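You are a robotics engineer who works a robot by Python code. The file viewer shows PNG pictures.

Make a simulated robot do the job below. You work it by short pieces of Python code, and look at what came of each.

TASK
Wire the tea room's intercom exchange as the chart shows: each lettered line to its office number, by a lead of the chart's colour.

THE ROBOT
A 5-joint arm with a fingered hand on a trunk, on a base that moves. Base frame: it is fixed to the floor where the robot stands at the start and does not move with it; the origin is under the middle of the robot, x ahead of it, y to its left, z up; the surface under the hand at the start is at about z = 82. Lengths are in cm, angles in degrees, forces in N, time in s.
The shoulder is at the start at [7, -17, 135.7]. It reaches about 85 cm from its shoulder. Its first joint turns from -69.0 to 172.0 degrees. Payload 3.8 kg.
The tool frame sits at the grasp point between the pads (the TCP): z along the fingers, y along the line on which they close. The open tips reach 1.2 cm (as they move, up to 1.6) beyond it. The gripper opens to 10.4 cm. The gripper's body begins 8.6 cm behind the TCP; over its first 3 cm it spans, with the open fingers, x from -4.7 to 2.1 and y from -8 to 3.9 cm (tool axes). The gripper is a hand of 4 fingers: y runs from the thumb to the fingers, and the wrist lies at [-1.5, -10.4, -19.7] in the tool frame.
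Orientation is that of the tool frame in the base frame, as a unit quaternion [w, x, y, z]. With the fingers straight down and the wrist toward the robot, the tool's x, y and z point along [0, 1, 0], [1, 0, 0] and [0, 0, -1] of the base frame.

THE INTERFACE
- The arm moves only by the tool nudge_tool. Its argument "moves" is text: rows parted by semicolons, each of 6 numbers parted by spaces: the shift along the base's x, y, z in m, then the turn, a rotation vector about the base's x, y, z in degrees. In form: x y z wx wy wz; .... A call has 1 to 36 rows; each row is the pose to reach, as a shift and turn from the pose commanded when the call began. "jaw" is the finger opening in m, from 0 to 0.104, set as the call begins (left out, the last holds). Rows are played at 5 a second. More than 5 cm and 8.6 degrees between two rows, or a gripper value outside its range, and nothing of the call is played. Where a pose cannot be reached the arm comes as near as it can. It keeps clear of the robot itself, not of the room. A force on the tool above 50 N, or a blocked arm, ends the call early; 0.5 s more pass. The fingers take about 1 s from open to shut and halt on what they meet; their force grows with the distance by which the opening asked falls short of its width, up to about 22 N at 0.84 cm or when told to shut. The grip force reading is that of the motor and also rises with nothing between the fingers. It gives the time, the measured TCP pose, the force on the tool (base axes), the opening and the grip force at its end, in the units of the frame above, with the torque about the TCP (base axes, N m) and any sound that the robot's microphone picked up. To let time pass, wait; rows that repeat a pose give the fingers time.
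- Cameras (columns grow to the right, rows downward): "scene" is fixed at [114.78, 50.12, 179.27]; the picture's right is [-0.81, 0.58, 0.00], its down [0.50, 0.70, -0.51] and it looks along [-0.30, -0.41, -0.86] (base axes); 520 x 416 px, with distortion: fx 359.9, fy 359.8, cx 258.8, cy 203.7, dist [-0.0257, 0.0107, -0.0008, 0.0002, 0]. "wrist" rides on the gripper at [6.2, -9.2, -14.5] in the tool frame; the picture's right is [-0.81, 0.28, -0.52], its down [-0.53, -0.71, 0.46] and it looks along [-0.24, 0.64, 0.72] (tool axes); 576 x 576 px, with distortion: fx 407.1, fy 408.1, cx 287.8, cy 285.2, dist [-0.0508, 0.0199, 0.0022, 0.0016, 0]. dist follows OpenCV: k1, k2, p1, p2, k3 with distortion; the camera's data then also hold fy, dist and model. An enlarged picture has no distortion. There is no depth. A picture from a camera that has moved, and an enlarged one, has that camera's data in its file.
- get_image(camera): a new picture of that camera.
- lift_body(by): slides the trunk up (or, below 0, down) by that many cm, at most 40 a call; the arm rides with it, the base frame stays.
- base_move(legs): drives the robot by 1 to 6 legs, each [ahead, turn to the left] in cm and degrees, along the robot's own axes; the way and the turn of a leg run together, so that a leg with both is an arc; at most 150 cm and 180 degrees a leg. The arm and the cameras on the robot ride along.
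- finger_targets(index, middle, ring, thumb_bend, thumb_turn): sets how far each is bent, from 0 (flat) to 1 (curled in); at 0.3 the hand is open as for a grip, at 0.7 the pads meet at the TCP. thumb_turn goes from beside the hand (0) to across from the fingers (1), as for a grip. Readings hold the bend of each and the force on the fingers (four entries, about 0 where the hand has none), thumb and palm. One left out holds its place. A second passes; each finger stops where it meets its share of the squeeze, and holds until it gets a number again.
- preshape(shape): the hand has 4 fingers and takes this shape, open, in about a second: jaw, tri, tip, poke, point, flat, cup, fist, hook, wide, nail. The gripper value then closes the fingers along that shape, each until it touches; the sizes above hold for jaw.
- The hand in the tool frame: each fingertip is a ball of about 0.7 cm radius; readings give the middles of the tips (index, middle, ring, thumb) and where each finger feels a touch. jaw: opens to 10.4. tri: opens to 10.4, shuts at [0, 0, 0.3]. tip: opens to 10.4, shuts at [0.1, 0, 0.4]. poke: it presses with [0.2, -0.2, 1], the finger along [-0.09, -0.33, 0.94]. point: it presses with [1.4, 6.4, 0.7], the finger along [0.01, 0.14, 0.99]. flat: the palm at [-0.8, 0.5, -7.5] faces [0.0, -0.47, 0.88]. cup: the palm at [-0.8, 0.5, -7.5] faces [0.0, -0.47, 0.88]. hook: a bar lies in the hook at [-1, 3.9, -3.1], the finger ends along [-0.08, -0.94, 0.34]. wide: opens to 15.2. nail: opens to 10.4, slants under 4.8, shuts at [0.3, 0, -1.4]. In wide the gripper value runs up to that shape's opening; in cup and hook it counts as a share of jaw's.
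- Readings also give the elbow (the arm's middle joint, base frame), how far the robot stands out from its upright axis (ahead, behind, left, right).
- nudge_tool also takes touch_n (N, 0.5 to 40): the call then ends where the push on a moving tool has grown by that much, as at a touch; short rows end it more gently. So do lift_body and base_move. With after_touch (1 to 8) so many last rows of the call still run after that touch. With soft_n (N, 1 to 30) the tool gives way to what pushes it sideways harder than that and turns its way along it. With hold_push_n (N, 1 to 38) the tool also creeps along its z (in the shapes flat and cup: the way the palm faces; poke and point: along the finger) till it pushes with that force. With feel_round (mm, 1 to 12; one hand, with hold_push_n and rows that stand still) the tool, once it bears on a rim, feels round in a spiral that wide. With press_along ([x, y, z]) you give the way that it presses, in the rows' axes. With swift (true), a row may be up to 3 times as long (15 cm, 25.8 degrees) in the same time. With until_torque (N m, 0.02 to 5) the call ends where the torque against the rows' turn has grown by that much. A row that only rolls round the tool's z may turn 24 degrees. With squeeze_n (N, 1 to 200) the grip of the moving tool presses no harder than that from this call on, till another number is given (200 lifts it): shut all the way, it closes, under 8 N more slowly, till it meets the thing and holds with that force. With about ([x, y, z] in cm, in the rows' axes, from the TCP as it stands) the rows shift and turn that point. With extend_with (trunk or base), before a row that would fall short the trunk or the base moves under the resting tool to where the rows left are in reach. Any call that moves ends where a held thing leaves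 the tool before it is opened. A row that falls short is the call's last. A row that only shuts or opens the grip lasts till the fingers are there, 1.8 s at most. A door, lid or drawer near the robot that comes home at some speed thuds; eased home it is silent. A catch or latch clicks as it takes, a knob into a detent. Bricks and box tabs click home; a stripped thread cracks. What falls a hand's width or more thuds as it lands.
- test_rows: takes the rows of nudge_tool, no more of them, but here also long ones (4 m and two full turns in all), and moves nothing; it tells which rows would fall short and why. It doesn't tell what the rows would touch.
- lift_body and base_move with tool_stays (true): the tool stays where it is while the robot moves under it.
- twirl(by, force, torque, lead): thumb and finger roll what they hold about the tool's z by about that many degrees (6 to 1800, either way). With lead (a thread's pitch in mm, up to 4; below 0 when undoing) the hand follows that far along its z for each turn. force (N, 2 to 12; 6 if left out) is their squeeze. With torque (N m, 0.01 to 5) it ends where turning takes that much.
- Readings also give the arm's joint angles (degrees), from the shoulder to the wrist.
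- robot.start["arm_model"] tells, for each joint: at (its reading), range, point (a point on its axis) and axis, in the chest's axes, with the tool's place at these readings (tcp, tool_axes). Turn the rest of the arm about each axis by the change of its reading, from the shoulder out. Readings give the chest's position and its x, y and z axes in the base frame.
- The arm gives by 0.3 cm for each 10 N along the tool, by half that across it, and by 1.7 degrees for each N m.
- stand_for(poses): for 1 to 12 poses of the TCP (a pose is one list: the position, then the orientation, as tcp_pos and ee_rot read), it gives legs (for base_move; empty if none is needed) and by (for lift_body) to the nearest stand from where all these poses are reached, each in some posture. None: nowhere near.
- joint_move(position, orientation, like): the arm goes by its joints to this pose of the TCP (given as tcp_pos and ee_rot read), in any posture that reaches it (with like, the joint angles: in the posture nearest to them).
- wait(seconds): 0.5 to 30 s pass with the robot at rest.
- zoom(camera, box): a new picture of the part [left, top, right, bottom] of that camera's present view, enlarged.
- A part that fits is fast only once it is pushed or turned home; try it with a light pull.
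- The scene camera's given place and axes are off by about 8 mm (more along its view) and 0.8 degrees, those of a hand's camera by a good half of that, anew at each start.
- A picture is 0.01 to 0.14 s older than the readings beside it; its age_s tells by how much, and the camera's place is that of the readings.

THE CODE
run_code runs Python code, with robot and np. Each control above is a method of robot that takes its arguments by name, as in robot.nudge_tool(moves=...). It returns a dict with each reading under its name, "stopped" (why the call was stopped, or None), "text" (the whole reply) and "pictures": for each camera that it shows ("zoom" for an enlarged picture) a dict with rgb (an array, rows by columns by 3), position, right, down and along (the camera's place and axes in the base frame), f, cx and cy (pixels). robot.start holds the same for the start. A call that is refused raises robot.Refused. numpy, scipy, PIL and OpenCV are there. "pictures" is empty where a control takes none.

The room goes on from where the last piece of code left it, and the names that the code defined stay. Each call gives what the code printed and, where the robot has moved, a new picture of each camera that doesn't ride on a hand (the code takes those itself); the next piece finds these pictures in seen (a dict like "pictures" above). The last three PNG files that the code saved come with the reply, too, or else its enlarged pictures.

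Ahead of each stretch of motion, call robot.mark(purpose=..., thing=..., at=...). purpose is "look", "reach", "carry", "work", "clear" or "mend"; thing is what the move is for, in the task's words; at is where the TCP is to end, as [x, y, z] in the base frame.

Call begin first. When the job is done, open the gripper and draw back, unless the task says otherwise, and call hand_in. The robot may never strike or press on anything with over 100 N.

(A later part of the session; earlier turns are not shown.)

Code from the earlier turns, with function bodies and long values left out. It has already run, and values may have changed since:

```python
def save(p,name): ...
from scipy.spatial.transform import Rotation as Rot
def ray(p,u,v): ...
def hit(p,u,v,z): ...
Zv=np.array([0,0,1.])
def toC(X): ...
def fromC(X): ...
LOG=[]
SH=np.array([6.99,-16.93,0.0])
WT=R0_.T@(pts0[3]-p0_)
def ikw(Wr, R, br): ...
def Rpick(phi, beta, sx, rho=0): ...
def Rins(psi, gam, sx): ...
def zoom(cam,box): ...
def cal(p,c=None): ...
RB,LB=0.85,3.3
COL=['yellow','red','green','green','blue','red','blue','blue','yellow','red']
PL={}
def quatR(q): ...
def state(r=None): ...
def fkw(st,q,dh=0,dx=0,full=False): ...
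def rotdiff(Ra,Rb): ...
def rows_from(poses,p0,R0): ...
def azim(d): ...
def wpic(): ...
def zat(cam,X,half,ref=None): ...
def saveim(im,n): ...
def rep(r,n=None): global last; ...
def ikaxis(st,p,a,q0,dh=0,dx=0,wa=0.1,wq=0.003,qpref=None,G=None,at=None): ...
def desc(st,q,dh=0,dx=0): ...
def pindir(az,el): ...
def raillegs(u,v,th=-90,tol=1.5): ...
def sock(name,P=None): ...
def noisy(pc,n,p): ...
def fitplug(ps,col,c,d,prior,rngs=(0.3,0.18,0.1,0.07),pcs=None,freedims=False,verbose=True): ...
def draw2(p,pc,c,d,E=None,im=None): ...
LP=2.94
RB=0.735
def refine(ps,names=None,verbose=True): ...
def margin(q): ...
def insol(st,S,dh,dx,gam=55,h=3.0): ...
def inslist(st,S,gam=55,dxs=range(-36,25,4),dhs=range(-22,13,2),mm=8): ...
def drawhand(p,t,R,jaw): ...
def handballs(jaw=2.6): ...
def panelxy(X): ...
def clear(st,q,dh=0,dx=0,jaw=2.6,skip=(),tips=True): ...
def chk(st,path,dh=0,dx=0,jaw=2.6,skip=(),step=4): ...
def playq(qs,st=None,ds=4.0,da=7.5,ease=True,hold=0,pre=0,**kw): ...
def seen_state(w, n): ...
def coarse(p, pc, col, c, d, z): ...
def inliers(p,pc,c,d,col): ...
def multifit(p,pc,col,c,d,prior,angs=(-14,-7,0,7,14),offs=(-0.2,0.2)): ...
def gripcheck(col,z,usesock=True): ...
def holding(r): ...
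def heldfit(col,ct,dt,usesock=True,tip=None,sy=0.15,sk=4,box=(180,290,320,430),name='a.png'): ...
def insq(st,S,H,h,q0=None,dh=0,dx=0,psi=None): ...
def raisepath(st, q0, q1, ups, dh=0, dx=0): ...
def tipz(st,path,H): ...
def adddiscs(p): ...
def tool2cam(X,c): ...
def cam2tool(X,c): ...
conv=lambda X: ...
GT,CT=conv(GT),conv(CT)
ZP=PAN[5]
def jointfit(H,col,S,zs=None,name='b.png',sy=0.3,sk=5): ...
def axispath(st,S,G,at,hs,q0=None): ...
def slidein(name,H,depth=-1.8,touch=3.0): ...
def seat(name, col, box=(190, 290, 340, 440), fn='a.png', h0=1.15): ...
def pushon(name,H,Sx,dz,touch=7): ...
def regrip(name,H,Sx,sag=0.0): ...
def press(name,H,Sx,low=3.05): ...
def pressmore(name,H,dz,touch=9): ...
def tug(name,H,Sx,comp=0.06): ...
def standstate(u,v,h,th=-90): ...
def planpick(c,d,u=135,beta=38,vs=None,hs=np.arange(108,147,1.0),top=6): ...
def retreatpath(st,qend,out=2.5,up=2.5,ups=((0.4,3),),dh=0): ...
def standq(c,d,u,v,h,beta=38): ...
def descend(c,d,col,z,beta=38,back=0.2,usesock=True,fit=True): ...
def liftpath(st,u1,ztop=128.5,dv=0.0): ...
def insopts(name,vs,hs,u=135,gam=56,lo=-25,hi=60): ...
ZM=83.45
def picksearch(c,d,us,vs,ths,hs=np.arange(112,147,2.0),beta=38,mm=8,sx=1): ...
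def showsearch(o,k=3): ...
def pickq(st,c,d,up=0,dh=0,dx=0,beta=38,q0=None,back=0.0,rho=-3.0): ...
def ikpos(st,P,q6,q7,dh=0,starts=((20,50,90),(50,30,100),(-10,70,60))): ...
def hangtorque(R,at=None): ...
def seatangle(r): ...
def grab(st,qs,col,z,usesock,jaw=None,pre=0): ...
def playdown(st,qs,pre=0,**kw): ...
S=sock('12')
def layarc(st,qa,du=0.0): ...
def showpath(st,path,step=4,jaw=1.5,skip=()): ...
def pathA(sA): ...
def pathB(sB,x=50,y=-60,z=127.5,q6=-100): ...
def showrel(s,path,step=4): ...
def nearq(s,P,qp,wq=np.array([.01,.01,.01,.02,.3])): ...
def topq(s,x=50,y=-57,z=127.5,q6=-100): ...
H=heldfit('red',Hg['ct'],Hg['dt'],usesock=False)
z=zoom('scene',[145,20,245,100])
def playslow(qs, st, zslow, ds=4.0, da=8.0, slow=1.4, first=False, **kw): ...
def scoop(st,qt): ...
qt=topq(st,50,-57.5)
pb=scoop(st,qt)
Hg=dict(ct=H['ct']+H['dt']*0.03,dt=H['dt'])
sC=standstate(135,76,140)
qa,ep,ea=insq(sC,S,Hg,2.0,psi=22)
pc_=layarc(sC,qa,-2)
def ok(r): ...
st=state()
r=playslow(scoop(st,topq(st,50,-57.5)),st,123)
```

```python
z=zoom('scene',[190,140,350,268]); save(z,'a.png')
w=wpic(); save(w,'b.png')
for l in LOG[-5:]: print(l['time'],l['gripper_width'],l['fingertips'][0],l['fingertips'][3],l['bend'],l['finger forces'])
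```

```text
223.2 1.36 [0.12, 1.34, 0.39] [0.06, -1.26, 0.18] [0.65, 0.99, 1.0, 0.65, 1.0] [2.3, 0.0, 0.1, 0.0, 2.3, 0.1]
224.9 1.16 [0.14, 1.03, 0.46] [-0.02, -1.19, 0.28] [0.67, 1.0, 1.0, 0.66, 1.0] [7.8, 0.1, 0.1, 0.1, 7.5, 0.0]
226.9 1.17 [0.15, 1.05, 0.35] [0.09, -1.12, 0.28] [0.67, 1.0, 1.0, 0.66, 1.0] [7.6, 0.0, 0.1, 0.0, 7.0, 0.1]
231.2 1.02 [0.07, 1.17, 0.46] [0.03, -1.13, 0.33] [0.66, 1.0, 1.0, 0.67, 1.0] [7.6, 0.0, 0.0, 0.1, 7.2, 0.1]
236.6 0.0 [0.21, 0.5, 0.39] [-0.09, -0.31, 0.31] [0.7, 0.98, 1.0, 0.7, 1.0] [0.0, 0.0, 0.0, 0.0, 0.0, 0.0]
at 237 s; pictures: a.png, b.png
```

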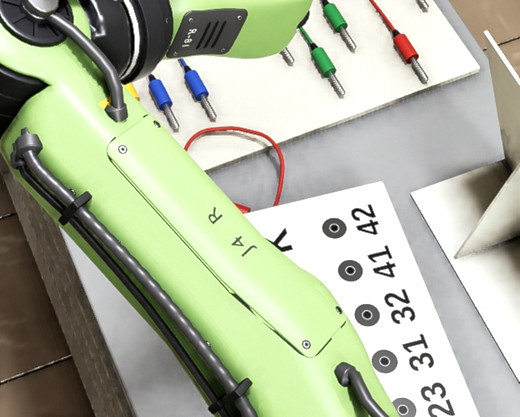

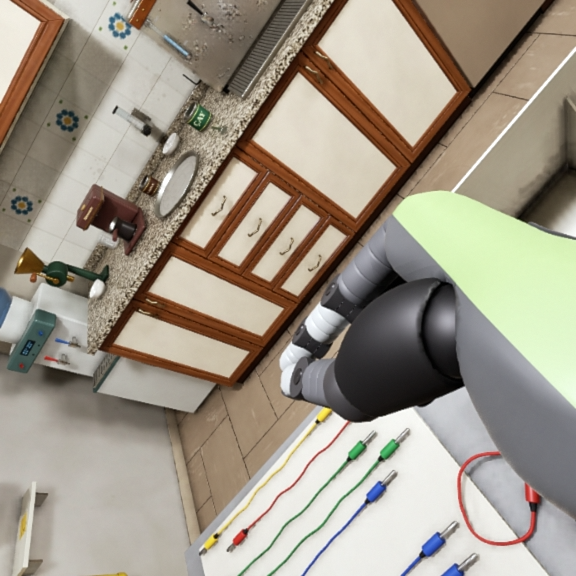

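```python
import re
for l in LOG:
    t=[x for x in l['text'].split('\n') if x.startswith('touch')]
    R=quatR(l['ee_rot']); ft=np.array(l['fingertips']); zt=(np.array(l['tcp_pos'])+ft@R.T)[[0,3],2]
    print(l['time'],l['shape'],'w',l['gripper_width'],'F',np.round(l['finger forces'],0)[[0,1,2,4]],'Fz',l['contact_force'][2],'zt',zt.round(2),'tipz',ft[[0,3],2],t[0][7:] if t else '', 'THUD' if 'thud' in l['text'] else '')
st=state(); zs=zat('scene',st['p'],22); save(zs,'a.png')
zw=zoom('wrist',[250,320,346,416]); save(zw,'b.png')
```

```text
2.6 jaw w 10.36 F [0. 0. 0. 0.] Fz 0.4 zt [102.49 102.56] tipz [0.26 0.19]  
3.5 tip w 9.77 F [0. 0. 0. 0.] Fz 0.4 zt [102.54 102.57] tipz [0.22 0.19]  
16.9 tip w 9.77 F [0. 0. 0. 0.] Fz 0.5 zt [102.61 102.66] tipz [0.22 0.21]  
26.8 tip w 9.77 F [0. 0. 0. 0.] Fz 0.1 zt [102.68 102.69] tipz [0.22 0.21]  
36.1 tip w 3.0 F [0. 0. 0. 0.] Fz 0.9 zt [89.26 89.24] tipz [0.43 0.31]  
37.3 tip w 3.0 F [0. 0. 0. 0.] Fz -0.2 zt [84.01 84.11] tipz [0.43 0.31]  
39.3 tip w 3.05 F [0. 0. 0. 1.] Fz 1.4 zt [83.77 83.97] tipz [0.43 0.25] [-, -, -, [-0.49, -2.48, 1.24]] 
41.0 tip w 1.23 F [ 9.  0.  0. 10.] Fz 0.2 zt [83.92 83.82] tipz [0.28 0.36] [[0.06, 0.82, 0.38], -, -, [-0.01, -0.7, 0.34]] 
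45.1 tip w 1.04 F [8. 0. 0. 8.] Fz -1.3 zt [131.49 130.44] tipz [0.36 0.36] [[0.15, 0.85, 0.41], -, -, [0.15, -0.68, 0.47]] 
52.8 tip w 1.1 F [8. 0. 0. 8.] Fz -0.5 zt [131.31 130.43] tipz [0.36 0.27] [[0.08, 0.82, 0.41], -, -, [0.09, -0.69, 0.34]] 
66.2 tip w 1.01 F [8. 0. 0. 8.] Fz 0.3 zt [93.33 93.18] tipz [0.36 0.27] [[0.11, 0.78, 0.48], -, -, [0.08, -0.53, 0.45]] 
67.4 tip w 1.01 F [8. 0. 0. 8.] Fz -0.3 zt [91.58 91.65] tipz [0.36 0.27] [[0.01, 0.82, 0.48], -, -, [0.1, -0.68, 0.42]] 
70.9 tip w 0.95 F [17.  0.  0. 18.] Fz 1.0 zt [89.5  89.52] tipz [0.35 0.34] [[0.06, 0.68, 0.44], -, -, [-0.05, -0.6, 0.48]] 
74.0 tip w 0.95 F [ 0.  0.  0. 12.] Fz 2.9 zt [87.9  88.12] tipz [0.2  0.17] [-, -, -, [-0.19, -0.42, 0.47]] 
76.5 tip w 2.59 F [0. 0. 0. 0.] Fz -0.3 zt [87.77 88.12] tipz [0.45 0.24]  
78.6 tip w 2.59 F [0. 0. 0. 0.] Fz -0.4 zt [91.52 91.79] tipz [0.45 0.24]  
79.9 tip w 0.74 F [4. 0. 0. 2.] Fz 2.1 zt [91.51 91.84] tipz [0.27 0.09] [[0.48, 0.47, 0.24], -, -, [0.29, -0.14, -0.12]] 
81.0 tip w 0.92 F [0. 0. 0. 0.] Fz 0.4 zt [91.54 91.83] tipz [0.43 0.33] [[0.62, 0.87, 0.65], -, -, -] 
82.4 tip w 0.87 F [0. 0. 0. 0.] Fz 0.7 zt [91.84 92.11] tipz [0.4  0.33]  
83.5 tip w 0.0 F [8. 0. 0. 6.] Fz 2.1 zt [91.87 92.16] tipz [0.52 0.24] [[0.11, 0.32, 0.64], -, -, [0.0, -0.31, 0.48]] 
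86.7 tip w 0.0 F [14.  0.  0.  8.] Fz 15.3 zt [90.35 91.01] tipz [0.52 0.27] [[0.19, 0.42, 0.57], -, -, [-0.35, -0.32, 0.41]] 
87.8 tip w 0.0 F [8. 0. 0. 7.] Fz -1.4 zt [90.62 91.06] tipz [0.52 0.23] [[0.12, 0.27, 0.6], -, -, [-0.03, -0.41, 0.4]] 
93.0 tip w 2.77 F [0. 0. 0. 0.] Fz -0.4 zt [93.94 93.95] tipz [0.41 0.28]  
94.2 tip w 2.77 F [0. 0. 0. 0.] Fz 0.8 zt [89.76 89.75] tipz [0.41 0.28]  
95.9 tip w 2.77 F [0. 0. 0. 0.] Fz 0.0 zt [87.92 88.06] tipz [0.41 0.28]  
97.6 tip w 0.0 F [0. 0. 0. 0.] Fz 3.5 zt [88.49 88.32] tipz [0.26 0.3 ]  
99.8 tip w 2.78 F [0. 0. 0. 0.] Fz 0.4 zt [88.17 88.29] tipz [0.4  0.25]  
101.0 tip w 2.78 F [0. 0. 0. 0.] Fz 0.6 zt [88.21 88.3 ] tipz [0.4  0.25]  
102.5 tip w 0.65 F [18.  0.  0. 18.] Fz 2.3 zt [88.25 88.26] tipz [0.43 0.32] [[0.04, 0.55, 0.48], -, -, [-0.13, -0.57, 0.49]] 
103.7 tip w 0.0 F [0. 0. 0. 0.] Fz -0.7 zt [89.7  89.52] tipz [0.41 0.39]  
106.9 tip w 2.32 F [3. 0. 0. 0.] Fz 2.5 zt [87.89 88.18] tipz [0.45 0.26] [[-0.5, 1.97, 1.27], -, -, -] 
108.2 tip w 0.84 F [8. 0. 0. 7.] Fz 1.4 zt [87.91 88.03] tipz [0.42 0.34] [[0.03, 0.61, 0.6], -, -, [0.0, -0.84, 0.39]] 
110.1 tip w 0.88 F [4. 0. 0. 4.] Fz -0.2 zt [99.73 99.95] tipz [0.55 0.34] [[-0.02, 0.59, 0.51], -, -, [0.04, -0.77, 0.38]] 
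112.8 tip w 0.88 F [4. 0. 0. 4.] Fz -0.7 zt [99.71 99.93] tipz [0.55 0.34] [[-0.02, 0.6, 0.52], -, -, [0.01, -0.78, 0.33]] 
117.9 tip w 0.87 F [4. 0. 0. 4.] Fz -0.5 zt [93.31 93.3 ] tipz [0.55 0.29] [[0.0, 0.64, 0.5], -, -, [0.03, -0.9, 0.4]] 
121.8 tip w 0.92 F [6. 0. 0. 6.] Fz 0.0 zt [90.53 90.54] tipz [0.34 0.29] [[-0.06, 0.47, 0.48], -, -, [0.09, -0.9, 0.4]] 
123.5 tip w 0.8 F [ 9.  0.  0. 10.] Fz 4.8 zt [89.8  90.01] tipz [0.43 0.28] [[0.06, 0.47, 0.53], -, -, [-0.1, -0.91, 0.36]] 
126.3 tip w 1.75 F [0. 0. 0. 0.] Fz 0.9 zt [92.47 92.4 ] tipz [0.36 0.3 ]  
128.0 tip w 0.0 F [8. 0. 0. 8.] Fz 0.1 zt [92.26 92.32] tipz [0.45 0.33] [[0.2, 0.33, 0.51], -, -, [0.14, -0.32, 0.4]] 
130.4 tip w 0.0 F [12.  0.  0.  9.] Fz 9.7 zt [90.78 91.12] tipz [0.38 0.32] [[0.24, 0.4, 0.57], -, -, [-0.42, -0.44, 0.44]] 
131.9 tip w 0.0 F [15.  0.  0. 11.] Fz 17.4 zt [90.4  90.82] tipz [0.38 0.31] [[0.15, 0.39, 0.55], -, -, [-0.39, -0.47, 0.34]] 
133.6 tip w 0.0 F [4. 0. 0. 4.] Fz 0.3 zt [90.84 91.11] tipz [0.54 0.34] [[0.0, 0.33, 0.62], -, -, [0.08, -0.42, 0.59]] 
139.4 tip w 2.4 F [0. 0. 0. 0.] Fz 0.2 zt [101.91 102.09] tipz [0.43 0.34]  
143.9 tip w 2.4 F [0. 0. 0. 0.] Fz -0.1 zt [101.75 101.94] tipz [0.43 0.34]  
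146.1 tip w 2.4 F [0. 0. 0. 0.] Fz 0.5 zt [86.61 86.8 ] tipz [0.43 0.34]  
149.3 tip w 2.38 F [1. 0. 0. 0.] Fz 1.0 zt [83.84 84.25] tipz [0.46 0.34] [[-0.45, 2.03, 1.12], -, -, -] 
151.0 tip w 2.61 F [1. 0. 0. 0.] Fz 1.3 zt [83.75 84.07] tipz [0.44 0.34] [[-0.55, 2.04, 1.12], -, -, -] 
152.1 tip w 0.84 F [7. 0. 0. 6.] Fz 0.8 zt [83.76 83.89] tipz [0.37 0.27] [[0.02, 0.65, 0.57], -, -, [-0.14, -0.99, 0.34]] 
154.0 tip w 1.1 F [4. 0. 0. 4.] Fz -0.2 zt [95.86 96.11] tipz [0.43 0.23] [[0.1, 0.56, 0.38], -, -, [-0.05, -0.91, 0.37]] 
156.4 tip w 0.01 F [0. 0. 0. 0.] Fz -0.9 zt [117.82 117.31] tipz [0.33 0.3 ]  THUD
161.7 tip w 0.0 F [0. 0. 0. 0.] Fz 0.6 zt [117.54 117.12] tipz [0.46 0.35]  
163.3 tip w 0.0 F [0. 0. 0. 0.] Fz -0.2 zt [125.5  124.92] tipz [0.37 0.29]  
172.3 tip w 0.0 F [0. 0. 0. 0.] Fz -0.3 zt [87.61 87.34] tipz [0.39 0.4 ]  
178.5 tip w 2.58 F [0. 0. 0. 0.] Fz -0.3 zt [83.64 83.86] tipz [0.33 0.32]  
179.7 tip w 1.2 F [19.  0.  0. 15.] Fz 4.7 zt [83.69 83.99] tipz [0.45 0.15] [[-0.01, 0.75, 0.46], -, -, [-0.08, -0.74, 0.3]] 
187.2 tip w 0.9 F [7. 0. 0. 8.] Fz 0.6 zt [97.73 97.48] tipz [0.36 0.3 ] [[-0.06, 0.83, 0.46], -, -, [-0.2, -0.74, 0.43]] 
190.5 tip w 0.9 F [7. 0. 0. 7.] Fz -0.8 zt [97.78 97.53] tipz [0.36 0.3 ] [[-0.09, 0.75, 0.52], -, -, [-0.18, -0.73, 0.37]] 
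192.1 tip w 0.9 F [7. 0. 0. 8.] Fz 0.3 zt [90.07 89.81] tipz [0.36 0.3 ] [[-0.01, 0.76, 0.53], -, -, [-0.19, -0.65, 0.47]] 
196.8 tip w 0.9 F [7. 0. 0. 8.] Fz 0.6 zt [131.11 129.89] tipz [0.36 0.3 ] [[0.0, 0.72, 0.49], -, -, [-0.16, -0.57, 0.47]] 
203.5 tip w 0.0 F [0. 0. 0. 0.] Fz 0.3 zt [130.64 130.03] tipz [0.47 0.24]  THUD
204.4 nail w 9.58 F [0. 0. 0. 0.] Fz -0.6 zt [132.64 127.98] tipz [0.36 0.27]  
208.8 nail w 9.34 F [0. 0. 0. 0.] Fz 0.4 zt [132.92 127.78] tipz [0.23 0.18]  
213.2 nail w 2.47 F [0. 0. 0. 0.] Fz -0.1 zt [90.16 90.47] tipz [-1.33 -1.51]  
214.1 tip w 9.28 F [0. 0. 0. 0.] Fz -0.2 zt [88.75 89.32] tipz [0.26 0.3 ]  
215.4 tip w 9.94 F [0. 0. 0. 0.] Fz 0.2 zt [86.2  86.58] tipz [0.15 0.22]  
220.8 tip w 2.39 F [2. 0. 0. 0.] Fz 2.1 zt [83.86 83.96] tipz [0.33 0.39] [[-0.45, 1.78, 1.05], -, -, -] 
222.2 tip w 1.33 F [9. 0. 0. 6.] Fz 3.0 zt [83.9  84.06] tipz [0.39 0.23] [[-0.1, 0.88, 0.59], -, -, [0.02, -0.75, 0.26]] 
223.2 tip w 1.36 F [2. 0. 0. 2.] Fz -0.7 zt [85.95 86.2 ] tipz [0.39 0.18] [[0.05, 0.8, 0.52], -, -, [0.08, -0.7, 0.41]] 
224.9 tip w 1.16 F [8. 0. 0. 8.] Fz -0.3 zt [95.27 95.58] tipz [0.46 0.28] [[0.02, 0.69, 0.37], -, -, [-0.1, -0.73, 0.39]] 
226.9 tip w 1.17 F [8. 0. 0. 7.] Fz 0.2 zt [95.49 95.74] tipz [0.35 0.28] [[-0.03, 0.68, 0.43], -, -, [0.05, -0.67, 0.35]] 
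231.2 tip w 1.02 F [8. 0. 0. 7.] Fz -0.3 zt [127.33 128.07] tipz [0.46 0.33] [[0.0, 0.77, 0.49], -, -, [-0.13, -0.56, 0.45]] 
236.6 tip w 0.0 F [0. 0. 0. 0.] Fz -0.8 zt [127.67 127.67] tipz [0.39 0.31]  THUD
at 237 s; pictures: a.png, b.png
```

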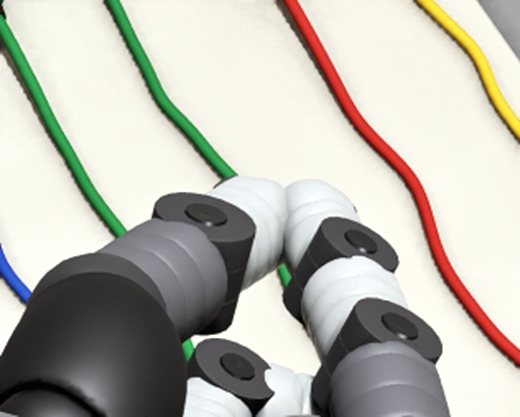

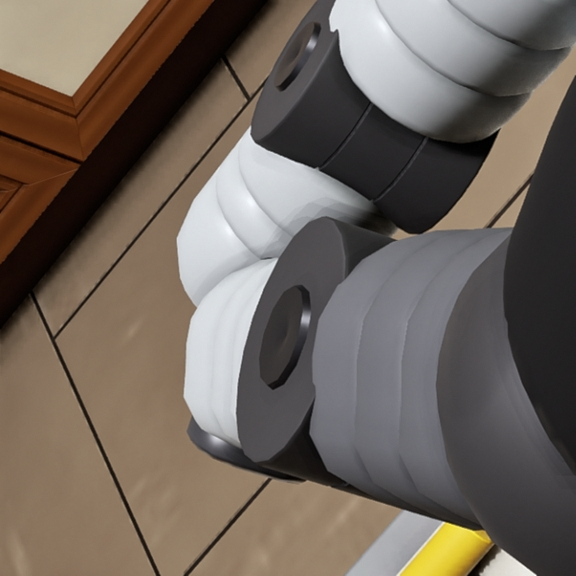

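```python
zw=zoom('wrist',[416,416,576,576]); save(zw,'a.png')
pc=cal(w)
for n,(u,v) in dict(plug=(533,493),relief=(534,508),c1=(532,535),c2=(490,545),c3=(460,505),c4=(470,460),c5=(500,453)).items(): print(n,toC(hit(pc,u,v,82.9)).round(1))
z=zoom('scene',[235,170,305,226]); save(z,'b.png')
for i in (0,1,2,3,4,6,7,8):
    print(i,COL[i],[ (toC(PL[i,k][0]).round(1),round(azim(toC(PL[i,k][1])))) for k in 'fn' if (i,k) in PL])
print(PL.keys())
```

```text
plug [77.4 22.2 82.9]
relief [78.6 21.1 82.9]
c1 [80.3 18.9 82.9]
c2 [78.6 14.1 82.9]
c3 [73.4 14.  82.9]
c4 [70.2 18.8 82.9]
c5 [72.  22.5 82.9]
0 yellow [(array([ 49.8, -34.1,  83.3]), -89), (array([49.1,  3.7, 83.3]), 91)]
1 red [(array([ 53.7, -25.7,  83.3]), -90), (array([53.3, 12. , 83.3]), 90)]
2 green [(array([ 59.1, -32.2,  83.3]), -90), (array([58.4,  5.5, 83.3]), 91)]
3 green [(array([ 62.8, -27.4,  83.3]), -90), (array([62. , 10.4, 83.3]), 91)]
4 blue [(array([ 67.2, -33. ,  83.3]), -88), (array([65.2,  4.7, 83.3]), 93)]
6 blue [(array([ 76.3, -29.6,  83.3]), -89), (array([75.1,  8.1, 83.3]), 92)]
7 blue [(array([ 79.5, -30. ,  83.3]), -90), (array([78.8,  7.8, 83.3]), 91)]
8 yellow [(array([ 83.1, -31.7,  83.3]), -89), (array([82.2,  6.1, 83.3]), 91)]
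dict_keys([(0, 'n'), (0, 'f'), (1, 'n'), (1, 'f'), (2, 'n'), (2, 'f'), (3, 'n'), (3, 'f'), (4, 'n'), (4, 'f'), (5, 'n'), (5, 'f'), (6, 'n'), (6, 'f'), (7, 'n'), (7, 'f'), (8, 'n'), (8, 'f'), (9, 'n'), (9, 'f')])
at 237 s; pictures: a.png, b.png
```

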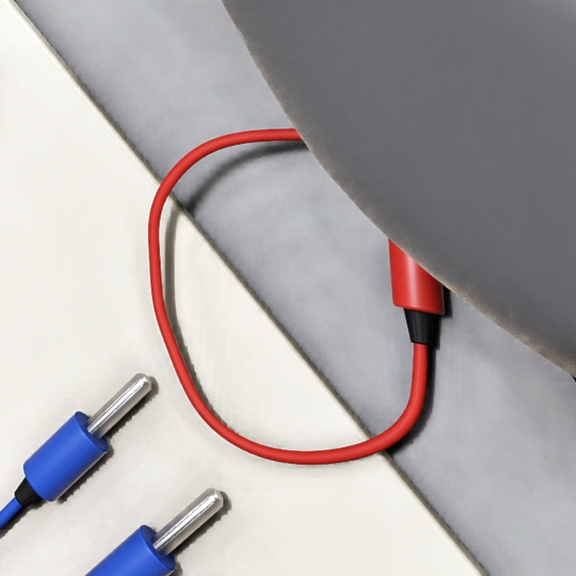

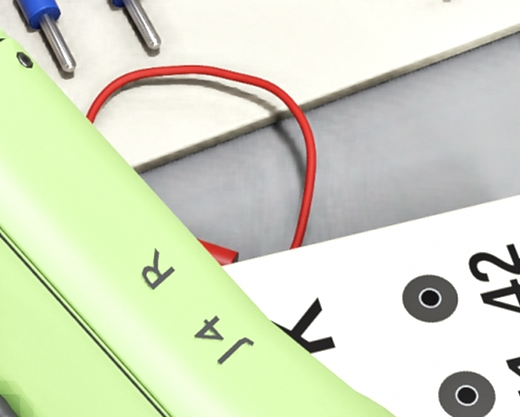

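```python
for i in (7,6,4,3,1,0):
    c,d=PL[i,'n'][:2]; c=np.r_[c[:2],ZM]
    o=picksearch(c,d,[127,131,135,140],np.arange(-30,70,2.0),[-90],hs=np.arange(104,147,1.0))
    print('lead',i,toC(c).round(1)); 
    for u in (127,131,135,140):
        oo=sorted([x for x in o if x[1]==u],key=lambda x:-min(x[6],30)+abs(x[5]))
        print('   ',u,len(oo),'; '.join(f"v{x[2]:.0f} h{x[3]:.0f} {'^' if x[4]<0 else ''} m{x[6]:.0f} q{x[7].round()}" for x in oo[:3]))
```

```text
lead 7 [78.8  7.8 83.4]
    127 0 
    131 0 
    135 0 
    140 0 
lead 6 [75.1  8.1 83.4]
    127 0 
    131 0 
    135 0 
    140 0 
lead 4 [65.2  4.7 83.4]
    127 0 
    131 0 
    135 0 
    140 0 
lead 3 [62.  10.4 83.4]
    127 0 
    131 0 
    135 0 
    140 0 
lead 1 [53.3 12.  83.4]
    127 0 
    131 0 
    135 0 
    140 0 
lead 0 [49.1  3.7 83.4]
    127 0 
    131 0 
    135 0 
    140 0
at 237 s; pictures: none, as the robot has not moved
```

```python
st=state(); c=fromC([76,19,82.8])
for az in (-150,-120,-90,-60,-30,0,30,135,180):
    d=pindir(az,0); o=picksearch(c,d,[130,135,140],np.arange(0,100,2.0),[-90],hs=np.arange(100,147,1.0))
    oo=sorted(o,key=lambda x:-min(x[6],30)+abs(x[5]))
    print(az,len(o),'; '.join(f"u{x[1]} v{x[2]:.0f} h{x[3]:.0f} {'^' if x[4]<0 else ''} m{x[6]:.0f} q{x[7].round()}" for x in oo[:3]))
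qp=np.array([-35,62,45,20,150.]); q=nearq(st,[75,17,101],qp); print(desc(st,q),clear(st,q))
path=[st['q']+(q-st['q'])*a for a in np.linspace(0,1,41)[1:]]; showpath(st,path,5)
```

```text
-150 23 u140 v56 h125  m17 q[  3.  47.  81. -98. 155.]; u140 v56 h124  m16 q[  2.  48.  83. -99. 155.]; u140 v54 h127  m14 q[ -1.  48.  82. -95. 158.]
-120 80 u140 v62 h127  m33 q[ -2.  49.  80. -71. 139.]; u140 v68 h120  m36 q[ 11.  48.  79. -79. 129.]; u135 v62 h124  m31 q[ -5.  50.  94. -83. 141.]
-90 220 u135 v88 h109  m48 q[ 50.  36.  50. -61.  84.]; u130 v70 h129  m56 q[ -1.  42.  83. -53. 116.]; u140 v56 h133  m33 q[-25.  57.  75. -29. 139.]
-60 90 u135 v56 h131  m31 q[-35.  65.  74.  -1. 131.]; u130 v58 h131  m32 q[-34.  63.  84. -11. 129.]; u135 v50 h138  m35 q[-31.  53.  61.  10. 119.]
-30 47 u140 v64 h107 ^ m26 q[-39.  98.  50.  48. 146.]; u135 v64 h114 ^ m26 q[-40.  93.  64.  34. 140.]; u140 v54 h119  m25 q[-41.  82.  50.  48. 130.]
0 11 u130 v64 h103 ^ m26 q[-40. 106.  55.  66. 133.]; u130 v62 h107 ^ m25 q[-41. 102.  57.  63. 129.]; u135 v58 h104 ^ m25 q[-41. 100.  43.  77. 128.]
30 3 u130 v54 h103 ^ m17 q[-49. 107.  44.  95. 109.]; u130 v52 h107 ^ m13 q[-53. 105.  46.  92. 104.]; u130 v50 h110 ^ m11 q[-55. 102.  48.  89. 101.]
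135 0 
180 9 u130 v6 h146  m17 q[ -49.   31.   72.  -66. -151.]; u130 v4 h146  m16 q[ -50.   31.   71.  -64. -151.]; u130 v2 h146  m15 q[ -51.   30.   69.  -61. -150.]
q=[ 17.  40.  40.  13. 150.] tcp=[ 74.9  17.8 101.2] pin=[-0.21 -0.63  0.75] y=[-0.89 -0.19 -0.41] wrist=[ 81.  39. 103.] elbow=[ 97.  60. 116.] cam=[ 78.  34. 110.] ('panel', 8.7, 16)
    [ 12.  60. 106. -86. 166.] [ 75.4  23.4 124.6] az-135 el35 T5.4 ('chart', 23.5, 13) m 6
    [ 12.  57.  96. -72. 164.] [ 73.7  20.3 121.5] az-131 el35 T5.3 ('chart', 19.9, 13) m 8
    [ 13.  54.  87. -58. 161.] [ 72.4  18.  118.2] az-127 el36 T5.1 ('chart', 16.7, 3) m 11
    [ 14.  51.  78. -43. 159.] [ 71.7  16.3 114.7] az-123 el38 T4.9 ('chart', 13.8, 3) m 13
    [ 15.  48.  68. -29. 157.] [ 71.5  15.4 111.2] az-119 el40 T4.6 ('chart', 11.4, 5) m 15
    [ 15.  45.  59. -15. 155.] [ 72.   15.3 107.6] az-115 el42 T4.3 ('chart', 9.8, 5) m 17
    [ 16.  43.  49.  -1. 152.] [ 73.2  15.8 104.2] az-112 el45 T4.0 ('chart', 10.1, 5) m 20
    [ 17.  40.  40.  13. 150.] [ 75.  17. 101.] az-108 el48 T3.7 ('panel', 8.7, 16) m 22
at 237 s; pictures: none, as the robot has not moved
```

```python
q,ep,ea=ikaxis(st,fromC([76,17,100]),pindir(-90,5),np.array([-10,50,70,-30,130.]),wa=0.05,wq=0.005); print(desc(st,q),clear(st,q),ea,margin(q))
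path=[st['q']+(q-st['q'])*a for a in np.linspace(0,1,41)[1:]]; showpath(st,path,8)
p,R=fkw(st,q); 
robot.mark(purpose='mend',thing='fallen red lead',at=list(np.round(p,1)))
r=playq(path,st,jaw=0.026)
w=wpic(); save(w,'a.png'); zw=zat('wrist',fromC([75,21,82.8]),110,w); save(zw,'b.png')
```

```text
q=[ 19.  40.  66. -45. 105.] tcp=[ 76.1  17.4 100.7] pin=[ 0.  -1.   0.1] y=[-1.   -0.    0.02] wrist=[ 87.  32. 114.] elbow=[ 96.  59. 116.] cam=[ 86.  23. 115.] ('panel', 13.5, 13) 0.5985422436831436 63.15103791374752
    [ 12.  58. 105. -89. 155.] [ 75.7  23.9 122.7] az-129 el29 T6.2 ('chart', 22.7, 0) m 17
    [ 14.  54.  95. -78. 143.] [ 74.5  21.3 117.5] az-119 el23 T6.9 ('chart', 18.6, 13) m 29
    [ 16.  49.  85. -67. 130.] [ 74.2  19.3 111.9] az-109 el17 T7.4 ('chart', 15.2, 3) m 42
    [ 17.  45.  75. -56. 118.] [ 74.6  17.9 106. ] az-99 el11 T7.9 ('chart', 13.6, 3) m 54
    [ 19.  40.  66. -45. 105.] [ 76.  17. 100.] az-90 el6 T8.2 ('panel', 13.5, 13) m 63
[9] t=238.9 stop=None tcpC=[ 76.22  17.67 100.52] F=[-0.5, -0.1, -0.2] M=[-0.01, 0.04, 0.01] w=2.45 g=0.1 q=[ 18.6  40.1  65.3 -45.  104.9] base=[135.4  76.7 -90.6 140.1]
   ['finger forces: [0.0, 0.0, 0.0, 0.0, 0.1, 0.0]']
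   miss [ 0.11  0.28 -0.21] [-0.03  0.07  0.08]
at 239 s; pictures: scene, a.png, b.png
```

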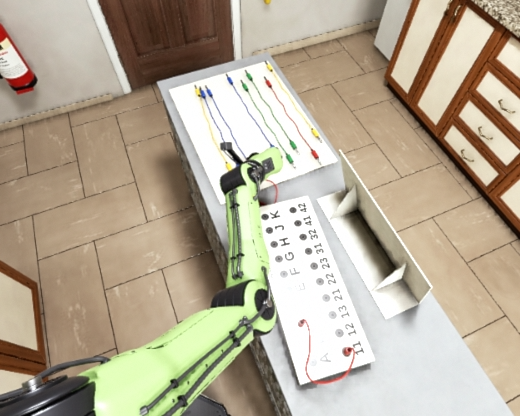

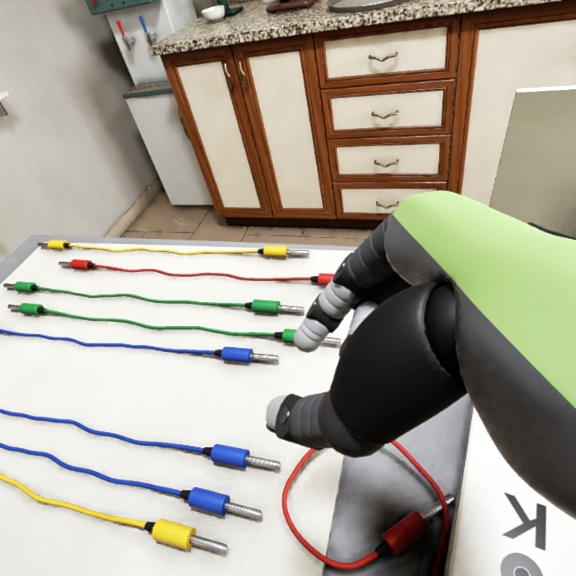

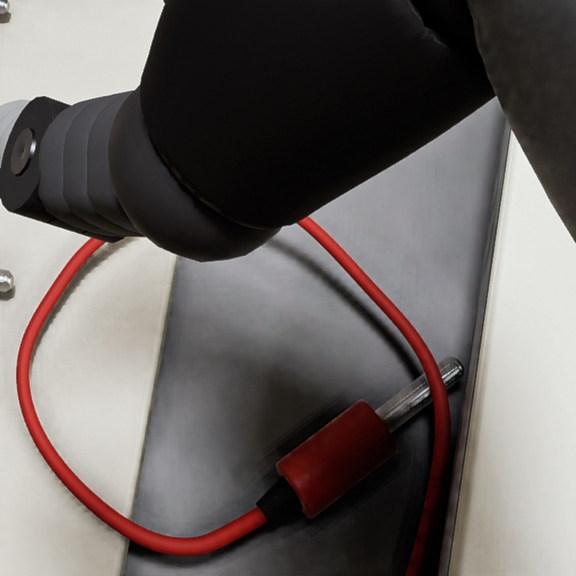

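```python
st=state()
q,ep,ea=ikaxis(st,fromC([86,18,98]),pindir(-70,0),st['q'],wa=0.03,wq=0.01); print(desc(st,q),clear(st,q),ea,margin(q))
path=[st['q']+(q-st['q'])*a for a in np.linspace(0,1,21)[1:]]
p,R=fkw(st,q); 
robot.mark(purpose='mend',thing='fallen red lead',at=list(np.round(p,1)))
r=playq(path,st)
w=wpic(); save(w,'a.png'); zw=zat('wrist',fromC([84,22,82.8]),110,w); save(zw,'b.png')
z=zoom('scene',[205,165,305,245]); save(z,'c.png')
```

```text
q=[  8.  37.  81. -43.  92.] tcp=[86.1 18.4 98.7] pin=[ 0.32 -0.95  0.02] y=[-0.94 -0.32  0.13] wrist=[ 93.  35. 112.] elbow=[ 98.  63. 114.] cam=[ 95.  26. 113.] ('panel', 11.9, 13) 1.6341245756758294 59.69900984499912
[4] t=240.1 stop=None tcpC=[86.09 18.42 98.83] F=[0.3, 0.4, 0.2] M=[0.0, 0.02, -0.01] w=2.45 g=0.1 q=[  8.4  36.8  81.  -43.7  92.6] base=[135.4  76.6 -90.6 140.1]
   ['finger forces: [0.1, 0.0, 0.0, 0.1, 0.1, 0.1]']
   miss [0.01 0.05 0.09] [ 0.04 -0.12 -0.19]
at 240 s; pictures: scene, a.png, b.png, c.png
```

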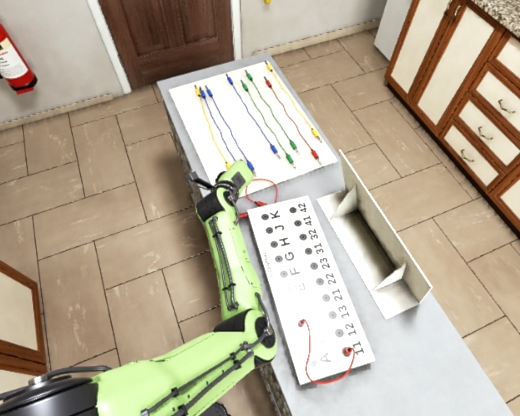

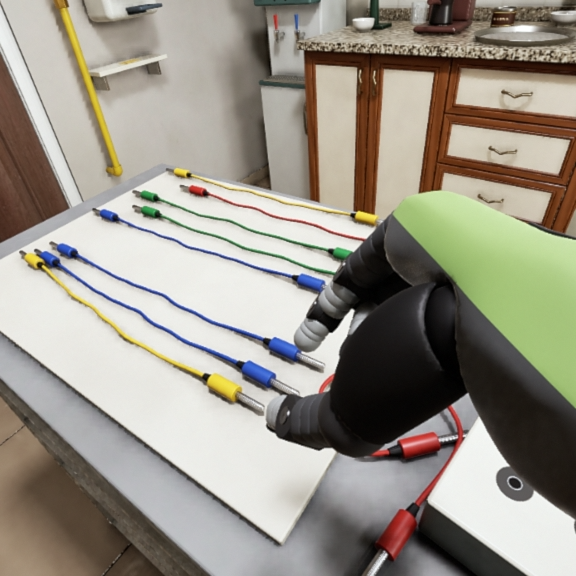

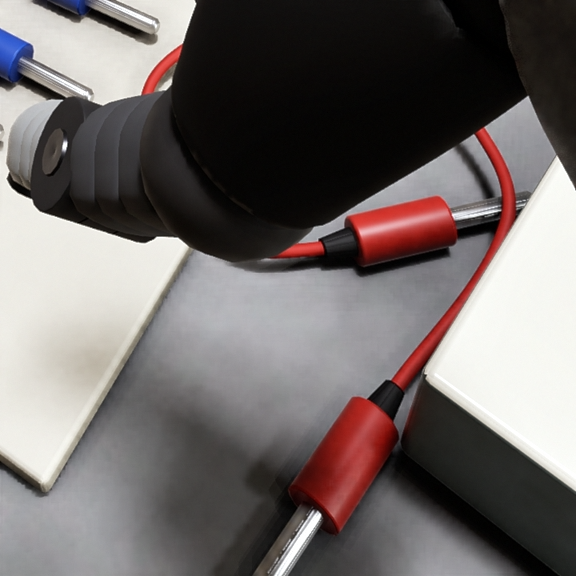

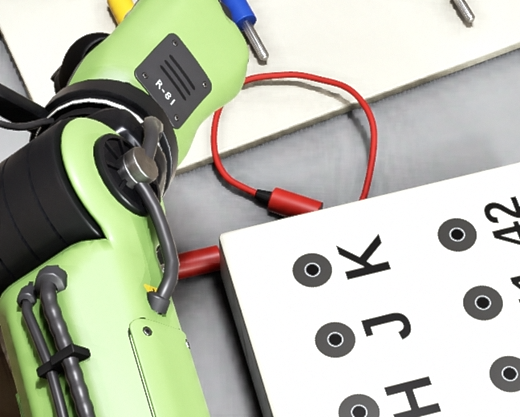

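```python
n=refine([w]); pw=noisy(cal(zw),n,zw)
top=hit(pw,425,375,ZP); print('corner top',toC(top))
o,d_=ray(pw,403,452); t_=np.linalg.lstsq(np.stack([d_,Zv],1),top-o,rcond=None)[0]; print('corner foot',toC(o+d_*t_[0]))
for z_ in (82.0,82.3,82.7): print(z_,toC(hit(pw,403,452,z_)))
print('edge',toC(hit(pw,560,158,ZP)),toC(hit(pw,576,490,ZP)))
ZT=(o+d_*t_[0])[2]+RB
c2=hit(pw,345,465,ZT); d2=hit(pw,278,570,ZT)-c2; d2/=np.linalg.norm(d2); print(toC(c2),azim(toC(d2)))
zw['notip']=True
c2,d2,E=fitplug([zw],'red',c2,d2,lambda c,d:np.array([(c[2]-ZT)/0.3,d[2]/0.1]),pcs=[pw],rngs=(0.35,0.2,0.12)); print(toC(c2),toC(d2),azim(toC(d2)))
im=draw2(zw,pw,c2,d2,E[0])
c1=hit(pw,402,230,ZT); d1=hit(pw,520,203,ZT)-c1; d1/=np.linalg.norm(d1)
c1,d1,E=fitplug([zw],'red',c1,d1,lambda c,d:np.array([(c[2]-ZT)/0.3,d[2]/0.1]),pcs=[pw],rngs=(0.35,0.2,0.12)); print(toC(c1),toC(d1),azim(toC(d1)))
saveim(draw2(zw,pw,c1,d1,E[0],im),'a.png')
```

```text
sockets [] noise [0. 0. 0. 0. 0. 0.] max res None
corner top [82.93 24.78 86.93]
corner foot [82.92 24.85 82.38]
82.0 [82.77 24.84 82.  ]
82.3 [82.89 24.85 82.3 ]
82.7 [83.06 24.86 82.7 ]
edge [75.39 25.75 86.93] [83.45 28.31 86.93]
[84.33 23.77 83.11] -7.408589394004994
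  fit: edges [array([16, 28, 10,  0])] cost 2.2 dims 
[84.21 23.74 82.92] [ 0.99 -0.15 -0.  ] -8.757629229670874
  fit: edges [array([20, 28, 15,  0])] cost 5.3 dims 
[77.25 22.47 82.75] [-0.73  0.69 -0.03] 136.6907342584407
at 240 s; pictures: a.png
```

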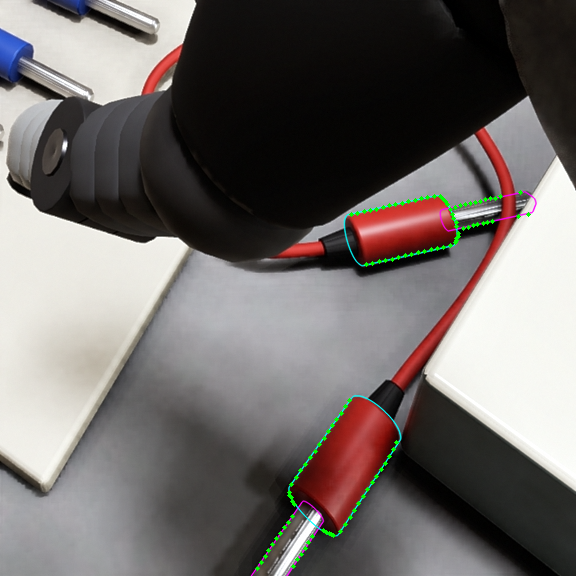

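```python
GN=np.array([0.3,0,-1.35])
def gsearch(P,Rlist,us,vs,ths,hs,G,mm=8,tol=1.5):
    out=[]
    for key,Rp in Rlist:
      for th in ths:
        for u in us:
            s=standstate(u,0,0,th); Rr=s['Rc'].T@Rp; V_,Hh=np.meshgrid(vs,hs,indexing='ij')
            base=fromC(np.stack([np.full_like(V_,u,dtype=float),V_,Hh],-1)); Wr=(P-Rp@G-base)@s['Rc']+Rr@WT-SH
            for br in (1,-1):
                q,res,ok_=ikw(Wr,Rr,br); m=margin(q); g_=ok_&(np.abs(res)<tol)&(m>mm)
                for i,j in zip(*np.nonzero(g_)): out.append((key,th,u,vs[i],hs[j],br,res[i,j],m[i,j],q[i,j]))
    return out
def gshow(o,k=3):
    for key in sorted({x[0] for x in o}):
        oo=sorted([x for x in o if x[0]==key],key=lambda x:-min(x[7],30)+abs(x[6]))
        s=''
        for x in oo[:k]:
            ss=standstate(x[2],x[3],x[4],x[1]); e=toC(fkw(ss,x[8],full=True)[2][2])
            s+=f"th{x[1]} u{x[2]} v{x[3]:.0f} h{x[4]:.0f}{'^' if x[5]<0 else ''} m{x[7]:.0f} q{x[8].round()} e{e.round()}; "
        print(key,len(oo),s)
SD=sock('D'); hd=azim(standstate(135,0,0)['Rc'][:,0])
for gam in (80,):
    o=gsearch(SD+Zv*4,[(p,Rins(hd+p,gam,1)) for p in range(20,171,10)],[135],np.arange(40,125,2.0),[-90],np.arange(90,148,1.0),GN)
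    gshow(o)
print('nail picks')
c=fromC([76,-30,ZM])
for beta in (0,10):
    o=gsearch(c,[(az,Rpick(azim(pindir(az,0)),beta,1)) for az in (-120,-90,-45,-9,30,90,171)],[135],np.arange(-50,50,2.0),[-90],np.arange(100,148,1.0),GN); print('beta',beta); gshow(o)
```

```text
80 1 th-90 u135 v96 h97 m8 q[   6.   77.  133. -107.   -5.] e[85. 85. 90.]; 
90 11 th-90 u135 v102 h92 m18 q[ 25.  65. 126. -96. -28.] e[87. 86. 80.]; th-90 u135 v102 h93 m18 q[ 22.  65. 126. -96. -26.] e[87. 87. 81.]; th-90 u135 v98 h110^ m17 q[-45. 113. 127. -95.  55.] e[ 87.  80. 117.]; 
100 22 th-90 u135 v110 h92 m31 q[ 34.  52. 113. -82. -43.] e[91. 89. 76.]; th-90 u135 v110 h91 m31 q[ 36.  51. 113. -82. -44.] e[91. 88. 76.]; th-90 u135 v110 h93 m31 q[ 32.  52. 113. -81. -41.] e[91. 89. 77.]; 
110 50 th-90 u135 v122 h93 m54 q[ 48.  37.  89. -61. -60.] e[98. 93. 77.]; th-90 u135 v120 h97 m50 q[ 39.  40.  94. -60. -53.] e[96. 94. 79.]; th-90 u135 v116 h101 m42 q[ 26.  47. 102. -59. -42.] e[93. 96. 82.]; 
120 48 th-90 u135 v124 h115 m57 q[ 28.  34.  73. -25. -54.] e[ 99. 101.  92.]; th-90 u135 v118 h112 m53 q[ 16.  45.  91. -34. -41.] e[ 94. 102.  90.]; th-90 u135 v114 h95^ m31 q[-20. 116. 107. -42.  37.] e[ 87.  99. 108.]; 
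130 48 th-90 u135 v114 h116 m51 q[  1.  54.  93. -18. -29.] e[ 90. 104.  96.]; th-90 u135 v112 h141 m33 q[ 15.  29.  35.  29. -56.] e[101.  94. 113.]; th-90 u135 v114 h137 m46 q[ 13.  31.  48.  18. -53.] e[100.  98. 109.]; 
140 36 th-90 u135 v108 h133 m61 q[ -5.  43.  68.  18. -41.] e[ 95. 100. 108.]; th-90 u135 v112 h119 m56 q[ -6.  58.  88.  -1. -25.] e[ 89. 104. 101.]; th-90 u135 v110 h128 m61 q[ -5.  48.  76.  10. -36.] e[ 93. 102. 105.]; 
150 29 th-90 u135 v96 h140 m50 q[-16.  43.  54.  47. -43.] e[ 95.  93. 115.]; th-90 u135 v102 h134 m51 q[-15.  48.  66.  34. -37.] e[ 93.  98. 111.]; th-90 u135 v112 h113 m55 q[-11.  72.  88.   9. -13.] e[ 86. 104. 102.]; 
160 26 th-90 u135 v108 h119 m50 q[-16.  68.  79.  30. -19.] e[ 86. 101. 106.]; th-90 u135 v80 h142 m37 q[-27.  43.  39.  77. -46.] e[ 95.  82. 119.]; th-90 u135 v84 h141 m40 q[-26.  45.  45.  70. -45.] e[ 94.  85. 118.]; 
170 22 th-90 u135 v94 h131 m39 q[-27.  59.  61.  61. -34.] e[ 89.  92. 114.]; th-90 u135 v84 h136 m33 q[-33.  53.  51.  74. -41.] e[ 91.  86. 117.]; th-90 u135 v82 h137 m34 q[-32.  51.  48.  78. -43.] e[ 92.  84. 117.]; 
nail picks
beta 0
-120 35 th-90 u135 v8 h136 m31 q[ 16.  37.  54. -84. 105.] e[ 98.  -9. 111.]; th-90 u135 v4 h141 m39 q[ 11.  36.  49. -76. 108.] e[ 98. -11. 115.]; th-90 u135 v2 h143 m43 q[  9.  35.  47. -72. 109.] e[ 98. -12. 116.]; 
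-90 78 th-90 u135 v-16 h147 m35 q[-31.  41.  67. -42. 110.] e[ 96. -12. 124.]; th-90 u135 v6 h142 m54 q[  4.  37.  56. -58.  88.] e[ 98.  -6. 115.]; th-90 u135 v-4 h147 m54 q[-10.  37.  56. -48.  96.] e[ 97.  -9. 120.]; 
-45 22 th-90 u135 v-12 h145 m31 q[-35.  47.  63.  -9.  79.] e[ 93.  -8. 124.]; th-90 u135 v-14 h147 m33 q[-33.  44.  57.  -4.  76.] e[ 95. -10. 125.]; th-90 u135 v-12 h146 m33 q[-33.  45.  60.  -8.  77.] e[ 94.  -8. 124.]; 
-9 27 th-90 u135 v-32 h142 m19 q[-47.  45.  33.  49.  52.] e[ 94. -24. 123.]; th-90 u135 v-30 h142 m18 q[-48.  47.  38.  44.  53.] e[ 93. -22. 124.]; th-90 u135 v-28 h142 m18 q[-48.  48.  42.  41.  55.] e[ 93. -20. 125.]; 
30 7 th-90 u135 v18 h103^ m18 q[-48. 116.  51.  59.  92.] e[ 87.  -2. 111.]; th-90 u135 v14 h111^ m15 q[-51. 109.  58.  51.  85.] e[ 86.  -3. 116.]; th-90 u135 v18 h104^ m16 q[-50. 116.  51.  58.  92.] e[ 87.  -2. 111.]; 
beta 10
-120 54 th-90 u135 v2 h142 m45 q[  0.  37.  59. -70. 120.] e[ 98.  -8. 115.]; th-90 u135 v8 h136 m35 q[  8.  38.  63. -80. 115.] e[ 97.  -6. 110.]; th-90 u135 v4 h140 m42 q[  2.  37.  61. -73. 118.] e[ 97.  -7. 113.]; 
-90 97 th-90 u135 v6 h143 m55 q[ -1.  38.  57. -48.  97.] e[ 97.  -3. 116.]; th-90 u135 v-8 h144 m38 q[-28.  44.  71. -42. 115.] e[ 95.  -6. 121.]; th-90 u135 v8 h142 m54 q[  2.  37.  56. -50.  95.] e[ 97.  -3. 115.]; 
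-45 22 th-90 u135 v-18 h147 m32 q[-34.  43.  45.  16.  82.] e[ 95. -13. 125.]; th-90 u135 v-16 h146 m30 q[-36.  45.  50.  12.  84.] e[ 94. -11. 125.]; th-90 u135 v-14 h145 m30 q[-36.  46.  55.   8.  85.] e[ 93. -10. 124.]; 
-9 26 th-90 u135 v24 h103^ m17 q[-49. 120.  56.  38. 133.] e[ 89.   2. 112.]; th-90 u135 v22 h107^ m16 q[-50. 116.  60.  33. 130.] e[ 88.   2. 114.]; th-90 u135 v20 h110^ m15 q[-51. 113.  64.  29. 126.] e[ 87.   1. 116.]; 
30 4 th-90 u135 v14 h102^ m18 q[-48. 113.  45.  73.  96.] e[ 87.  -5. 109.]; th-90 u135 v12 h107^ m15 q[-51. 110.  49.  67.  92.] e[ 86.  -6. 112.]; th-90 u135 v10 h110^ m15 q[-51. 106.  52.  64.  89.] e[ 85.  -6. 114.]; 
171 1 th-90 u135 v8 h126 m10 q[  48.   39.   20. -105.  154.] e[ 97. -21. 111.];
at 240 s; pictures: none, as the robot has not moved
```

```python
c2[2]=82.9; d2[2]=0; d2/=np.linalg.norm(d2)
for az in (-9,-25):
  print('az',az)
  o=gsearch(c2,[(b,Rpick(azim(pindir(az,0)),b,1)) for b in (-50,-40,-30,-20,-10,0,10)],[135],np.arange(10,100,2.0),[-90],np.arange(110,148,1.0),GT,tol=2)
  gshow(o,4)
```

```text
az -9
-50 11 th-90 u135 v68 h110 m24 q[  1.  52. 120. -91.   5.] e[91. 58. 89.]; th-90 u135 v66 h112 m22 q[ -6.  55. 122. -89.  11.] e[90. 58. 92.]; th-90 u135 v66 h111 m21 q[ -5.  57. 123. -90.  12.] e[90. 58. 92.]; th-90 u135 v64 h113 m19 q[-12.  60. 125. -88.  18.] e[89. 58. 96.]; 
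-40 41 th-90 u135 v78 h111 m30 q[ 22.  38.  99. -85.  -8.] e[97. 58. 88.]; th-90 u135 v68 h121 m35 q[ -6.  47. 109. -74.  13.] e[93. 60. 98.]; th-90 u135 v70 h120 m37 q[ -1.  45. 107. -76.   9.] e[94. 60. 96.]; th-90 u135 v74 h117 m36 q[ 10.  41. 102. -79.   1.] e[96. 60. 92.]; 
-30 112 th-90 u135 v74 h133 m56 q[  7.  33.  78. -52.   5.] e[100.  61. 105.]; th-90 u135 v76 h132 m55 q[ 11.  32.  76. -53.   2.] e[100.  61. 104.]; th-90 u135 v86 h120 m50 q[ 34.  29.  68. -65.  -9.] e[101.  60.  97.]; th-90 u135 v88 h114 m44 q[ 41.  29.  68. -71. -13.] e[101.  59.  94.]; 
-20 42 th-90 u135 v54 h145 m41 q[-25.  39.  79. -25.  29.] e[ 97.  55. 120.]; th-90 u135 v54 h146 m43 q[-23.  38.  77. -23.  27.] e[ 97.  55. 120.]; th-90 u135 v54 h144 m40 q[-26.  40.  82. -26.  30.] e[ 96.  56. 120.]; th-90 u135 v54 h147 m44 q[-22.  36.  74. -21.  25.] e[ 98.  54. 121.]; 
-10 24 th-90 u135 v44 h147 m28 q[-38.  43.  75.  -6.  42.] e[ 95.  50. 126.]; th-90 u135 v46 h146 m29 q[-37.  44.  78.  -9.  43.] e[ 94.  51. 125.]; th-90 u135 v46 h145 m27 q[-39.  46.  80. -10.  45.] e[ 94.  52. 125.]; th-90 u135 v44 h146 m26 q[-40.  45.  78.  -7.  44.] e[ 94.  50. 126.]; 
0 34 th-90 u135 v12 h147 m20 q[-46.  33.  22.  59.  40.] e[100.  23. 125.]; th-90 u135 v36 h147 m19 q[-47.  45.  67.  14.  52.] e[ 94.  45. 128.]; th-90 u135 v38 h146 m19 q[-47.  47.  71.  11.  54.] e[ 93.  46. 128.]; th-90 u135 v40 h145 m19 q[-47.  49.  74.   8.  55.] e[ 93.  47. 128.]; 
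10 44 th-90 u135 v78 h111^ m18 q[-48. 120.  78.  16. 134.] e[ 89.  56. 120.]; th-90 u135 v76 h114^ m16 q[-50. 117.  80.  13. 130.] e[ 88.  55. 122.]; th-90 u135 v78 h112^ m15 q[-51. 121.  77.  16. 134.] e[ 89.  56. 121.]; th-90 u135 v74 h116^ m16 q[-50. 113.  83.  10. 127.] e[ 87.  55. 122.]; 
az -25
-50 7 th-90 u135 v54 h115 m12 q[ -28.   67.  132. -102.   43.] e[ 87.  50. 102.]; th-90 u135 v52 h116 m11 q[ -35.   72.  133. -101.   51.] e[ 86.  49. 106.]; th-90 u135 v56 h113 m10 q[ -21.   66.  131. -105.   36.] e[87. 51. 99.]; th-90 u135 v50 h117 m10 q[ -43.   78.  134. -100.   61.] e[ 85.  46. 110.]; 
-40 24 th-90 u135 v60 h120 m24 q[-14.  53. 119. -91.  32.] e[ 91.  55. 100.]; th-90 u135 v60 h119 m23 q[-14.  55. 120. -92.  33.] e[ 90.  55. 100.]; th-90 u135 v58 h121 m24 q[-20.  56. 120. -89.  37.] e[ 90.  55. 102.]; th-90 u135 v58 h120 m22 q[-20.  58. 122. -90.  39.] e[ 89.  54. 102.]; 
-30 54 th-90 u135 v62 h128 m38 q[-13.  46. 106. -74.  34.] e[ 93.  58. 105.]; th-90 u135 v70 h123 m34 q[  5.  40.  99. -81.  20.] e[96. 58. 98.]; th-90 u135 v72 h121 m32 q[ 10.  39.  97. -83.  16.] e[97. 57. 96.]; th-90 u135 v68 h125 m37 q[  0.  41. 100. -78.  23.] e[ 96.  58. 100.]; 
-20 122 th-90 u135 v82 h126 m50 q[ 28.  30.  66. -65.  11.] e[101.  58. 102.]; th-90 u135 v86 h114 m36 q[ 42.  31.  68. -79.   4.] e[101.  57.  94.]; th-90 u135 v54 h136 m34 q[-32.  51. 101. -52.  53.] e[ 92.  56. 116.]; th-90 u135 v60 h139 m50 q[-16.  40.  88. -50.  37.] e[ 96.  57. 113.]; 
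-10 40 th-90 u135 v50 h147 m38 q[-28.  39.  77. -24.  48.] e[ 97.  53. 122.]; th-90 u135 v50 h146 m37 q[-29.  41.  80. -25.  50.] e[ 96.  53. 122.]; th-90 u135 v50 h145 m35 q[-31.  42.  82. -27.  52.] e[ 95.  53. 122.]; th-90 u135 v50 h144 m33 q[-33.  44.  85. -28.  54.] e[ 95.  54. 122.]; 
0 22 th-90 u135 v44 h147 m28 q[-38.  43.  74.  -7.  61.] e[ 95.  50. 126.]; th-90 u135 v44 h146 m26 q[-40.  45.  77.  -8.  64.] e[ 94.  50. 126.]; th-90 u135 v46 h145 m27 q[-39.  47.  79. -11.  65.] e[ 93.  51. 125.]; th-90 u135 v46 h144 m25 q[-41.  48.  82. -12.  67.] e[ 93.  52. 125.]; 
10 36 th-90 u135 v38 h147 m22 q[-44.  44.  65.  13.  69.] e[ 94.  46. 127.]; th-90 u135 v40 h146 m22 q[-44.  46.  69.  10.  71.] e[ 94.  47. 127.]; th-90 u135 v42 h145 m22 q[-44.  48.  72.   7.  73.] e[ 93.  49. 127.]; th-90 u135 v44 h144 m22 q[-44.  50.  75.   4.  75.] e[ 92.  50. 126.];
at 240 s; pictures: none, as the robot has not moved
```

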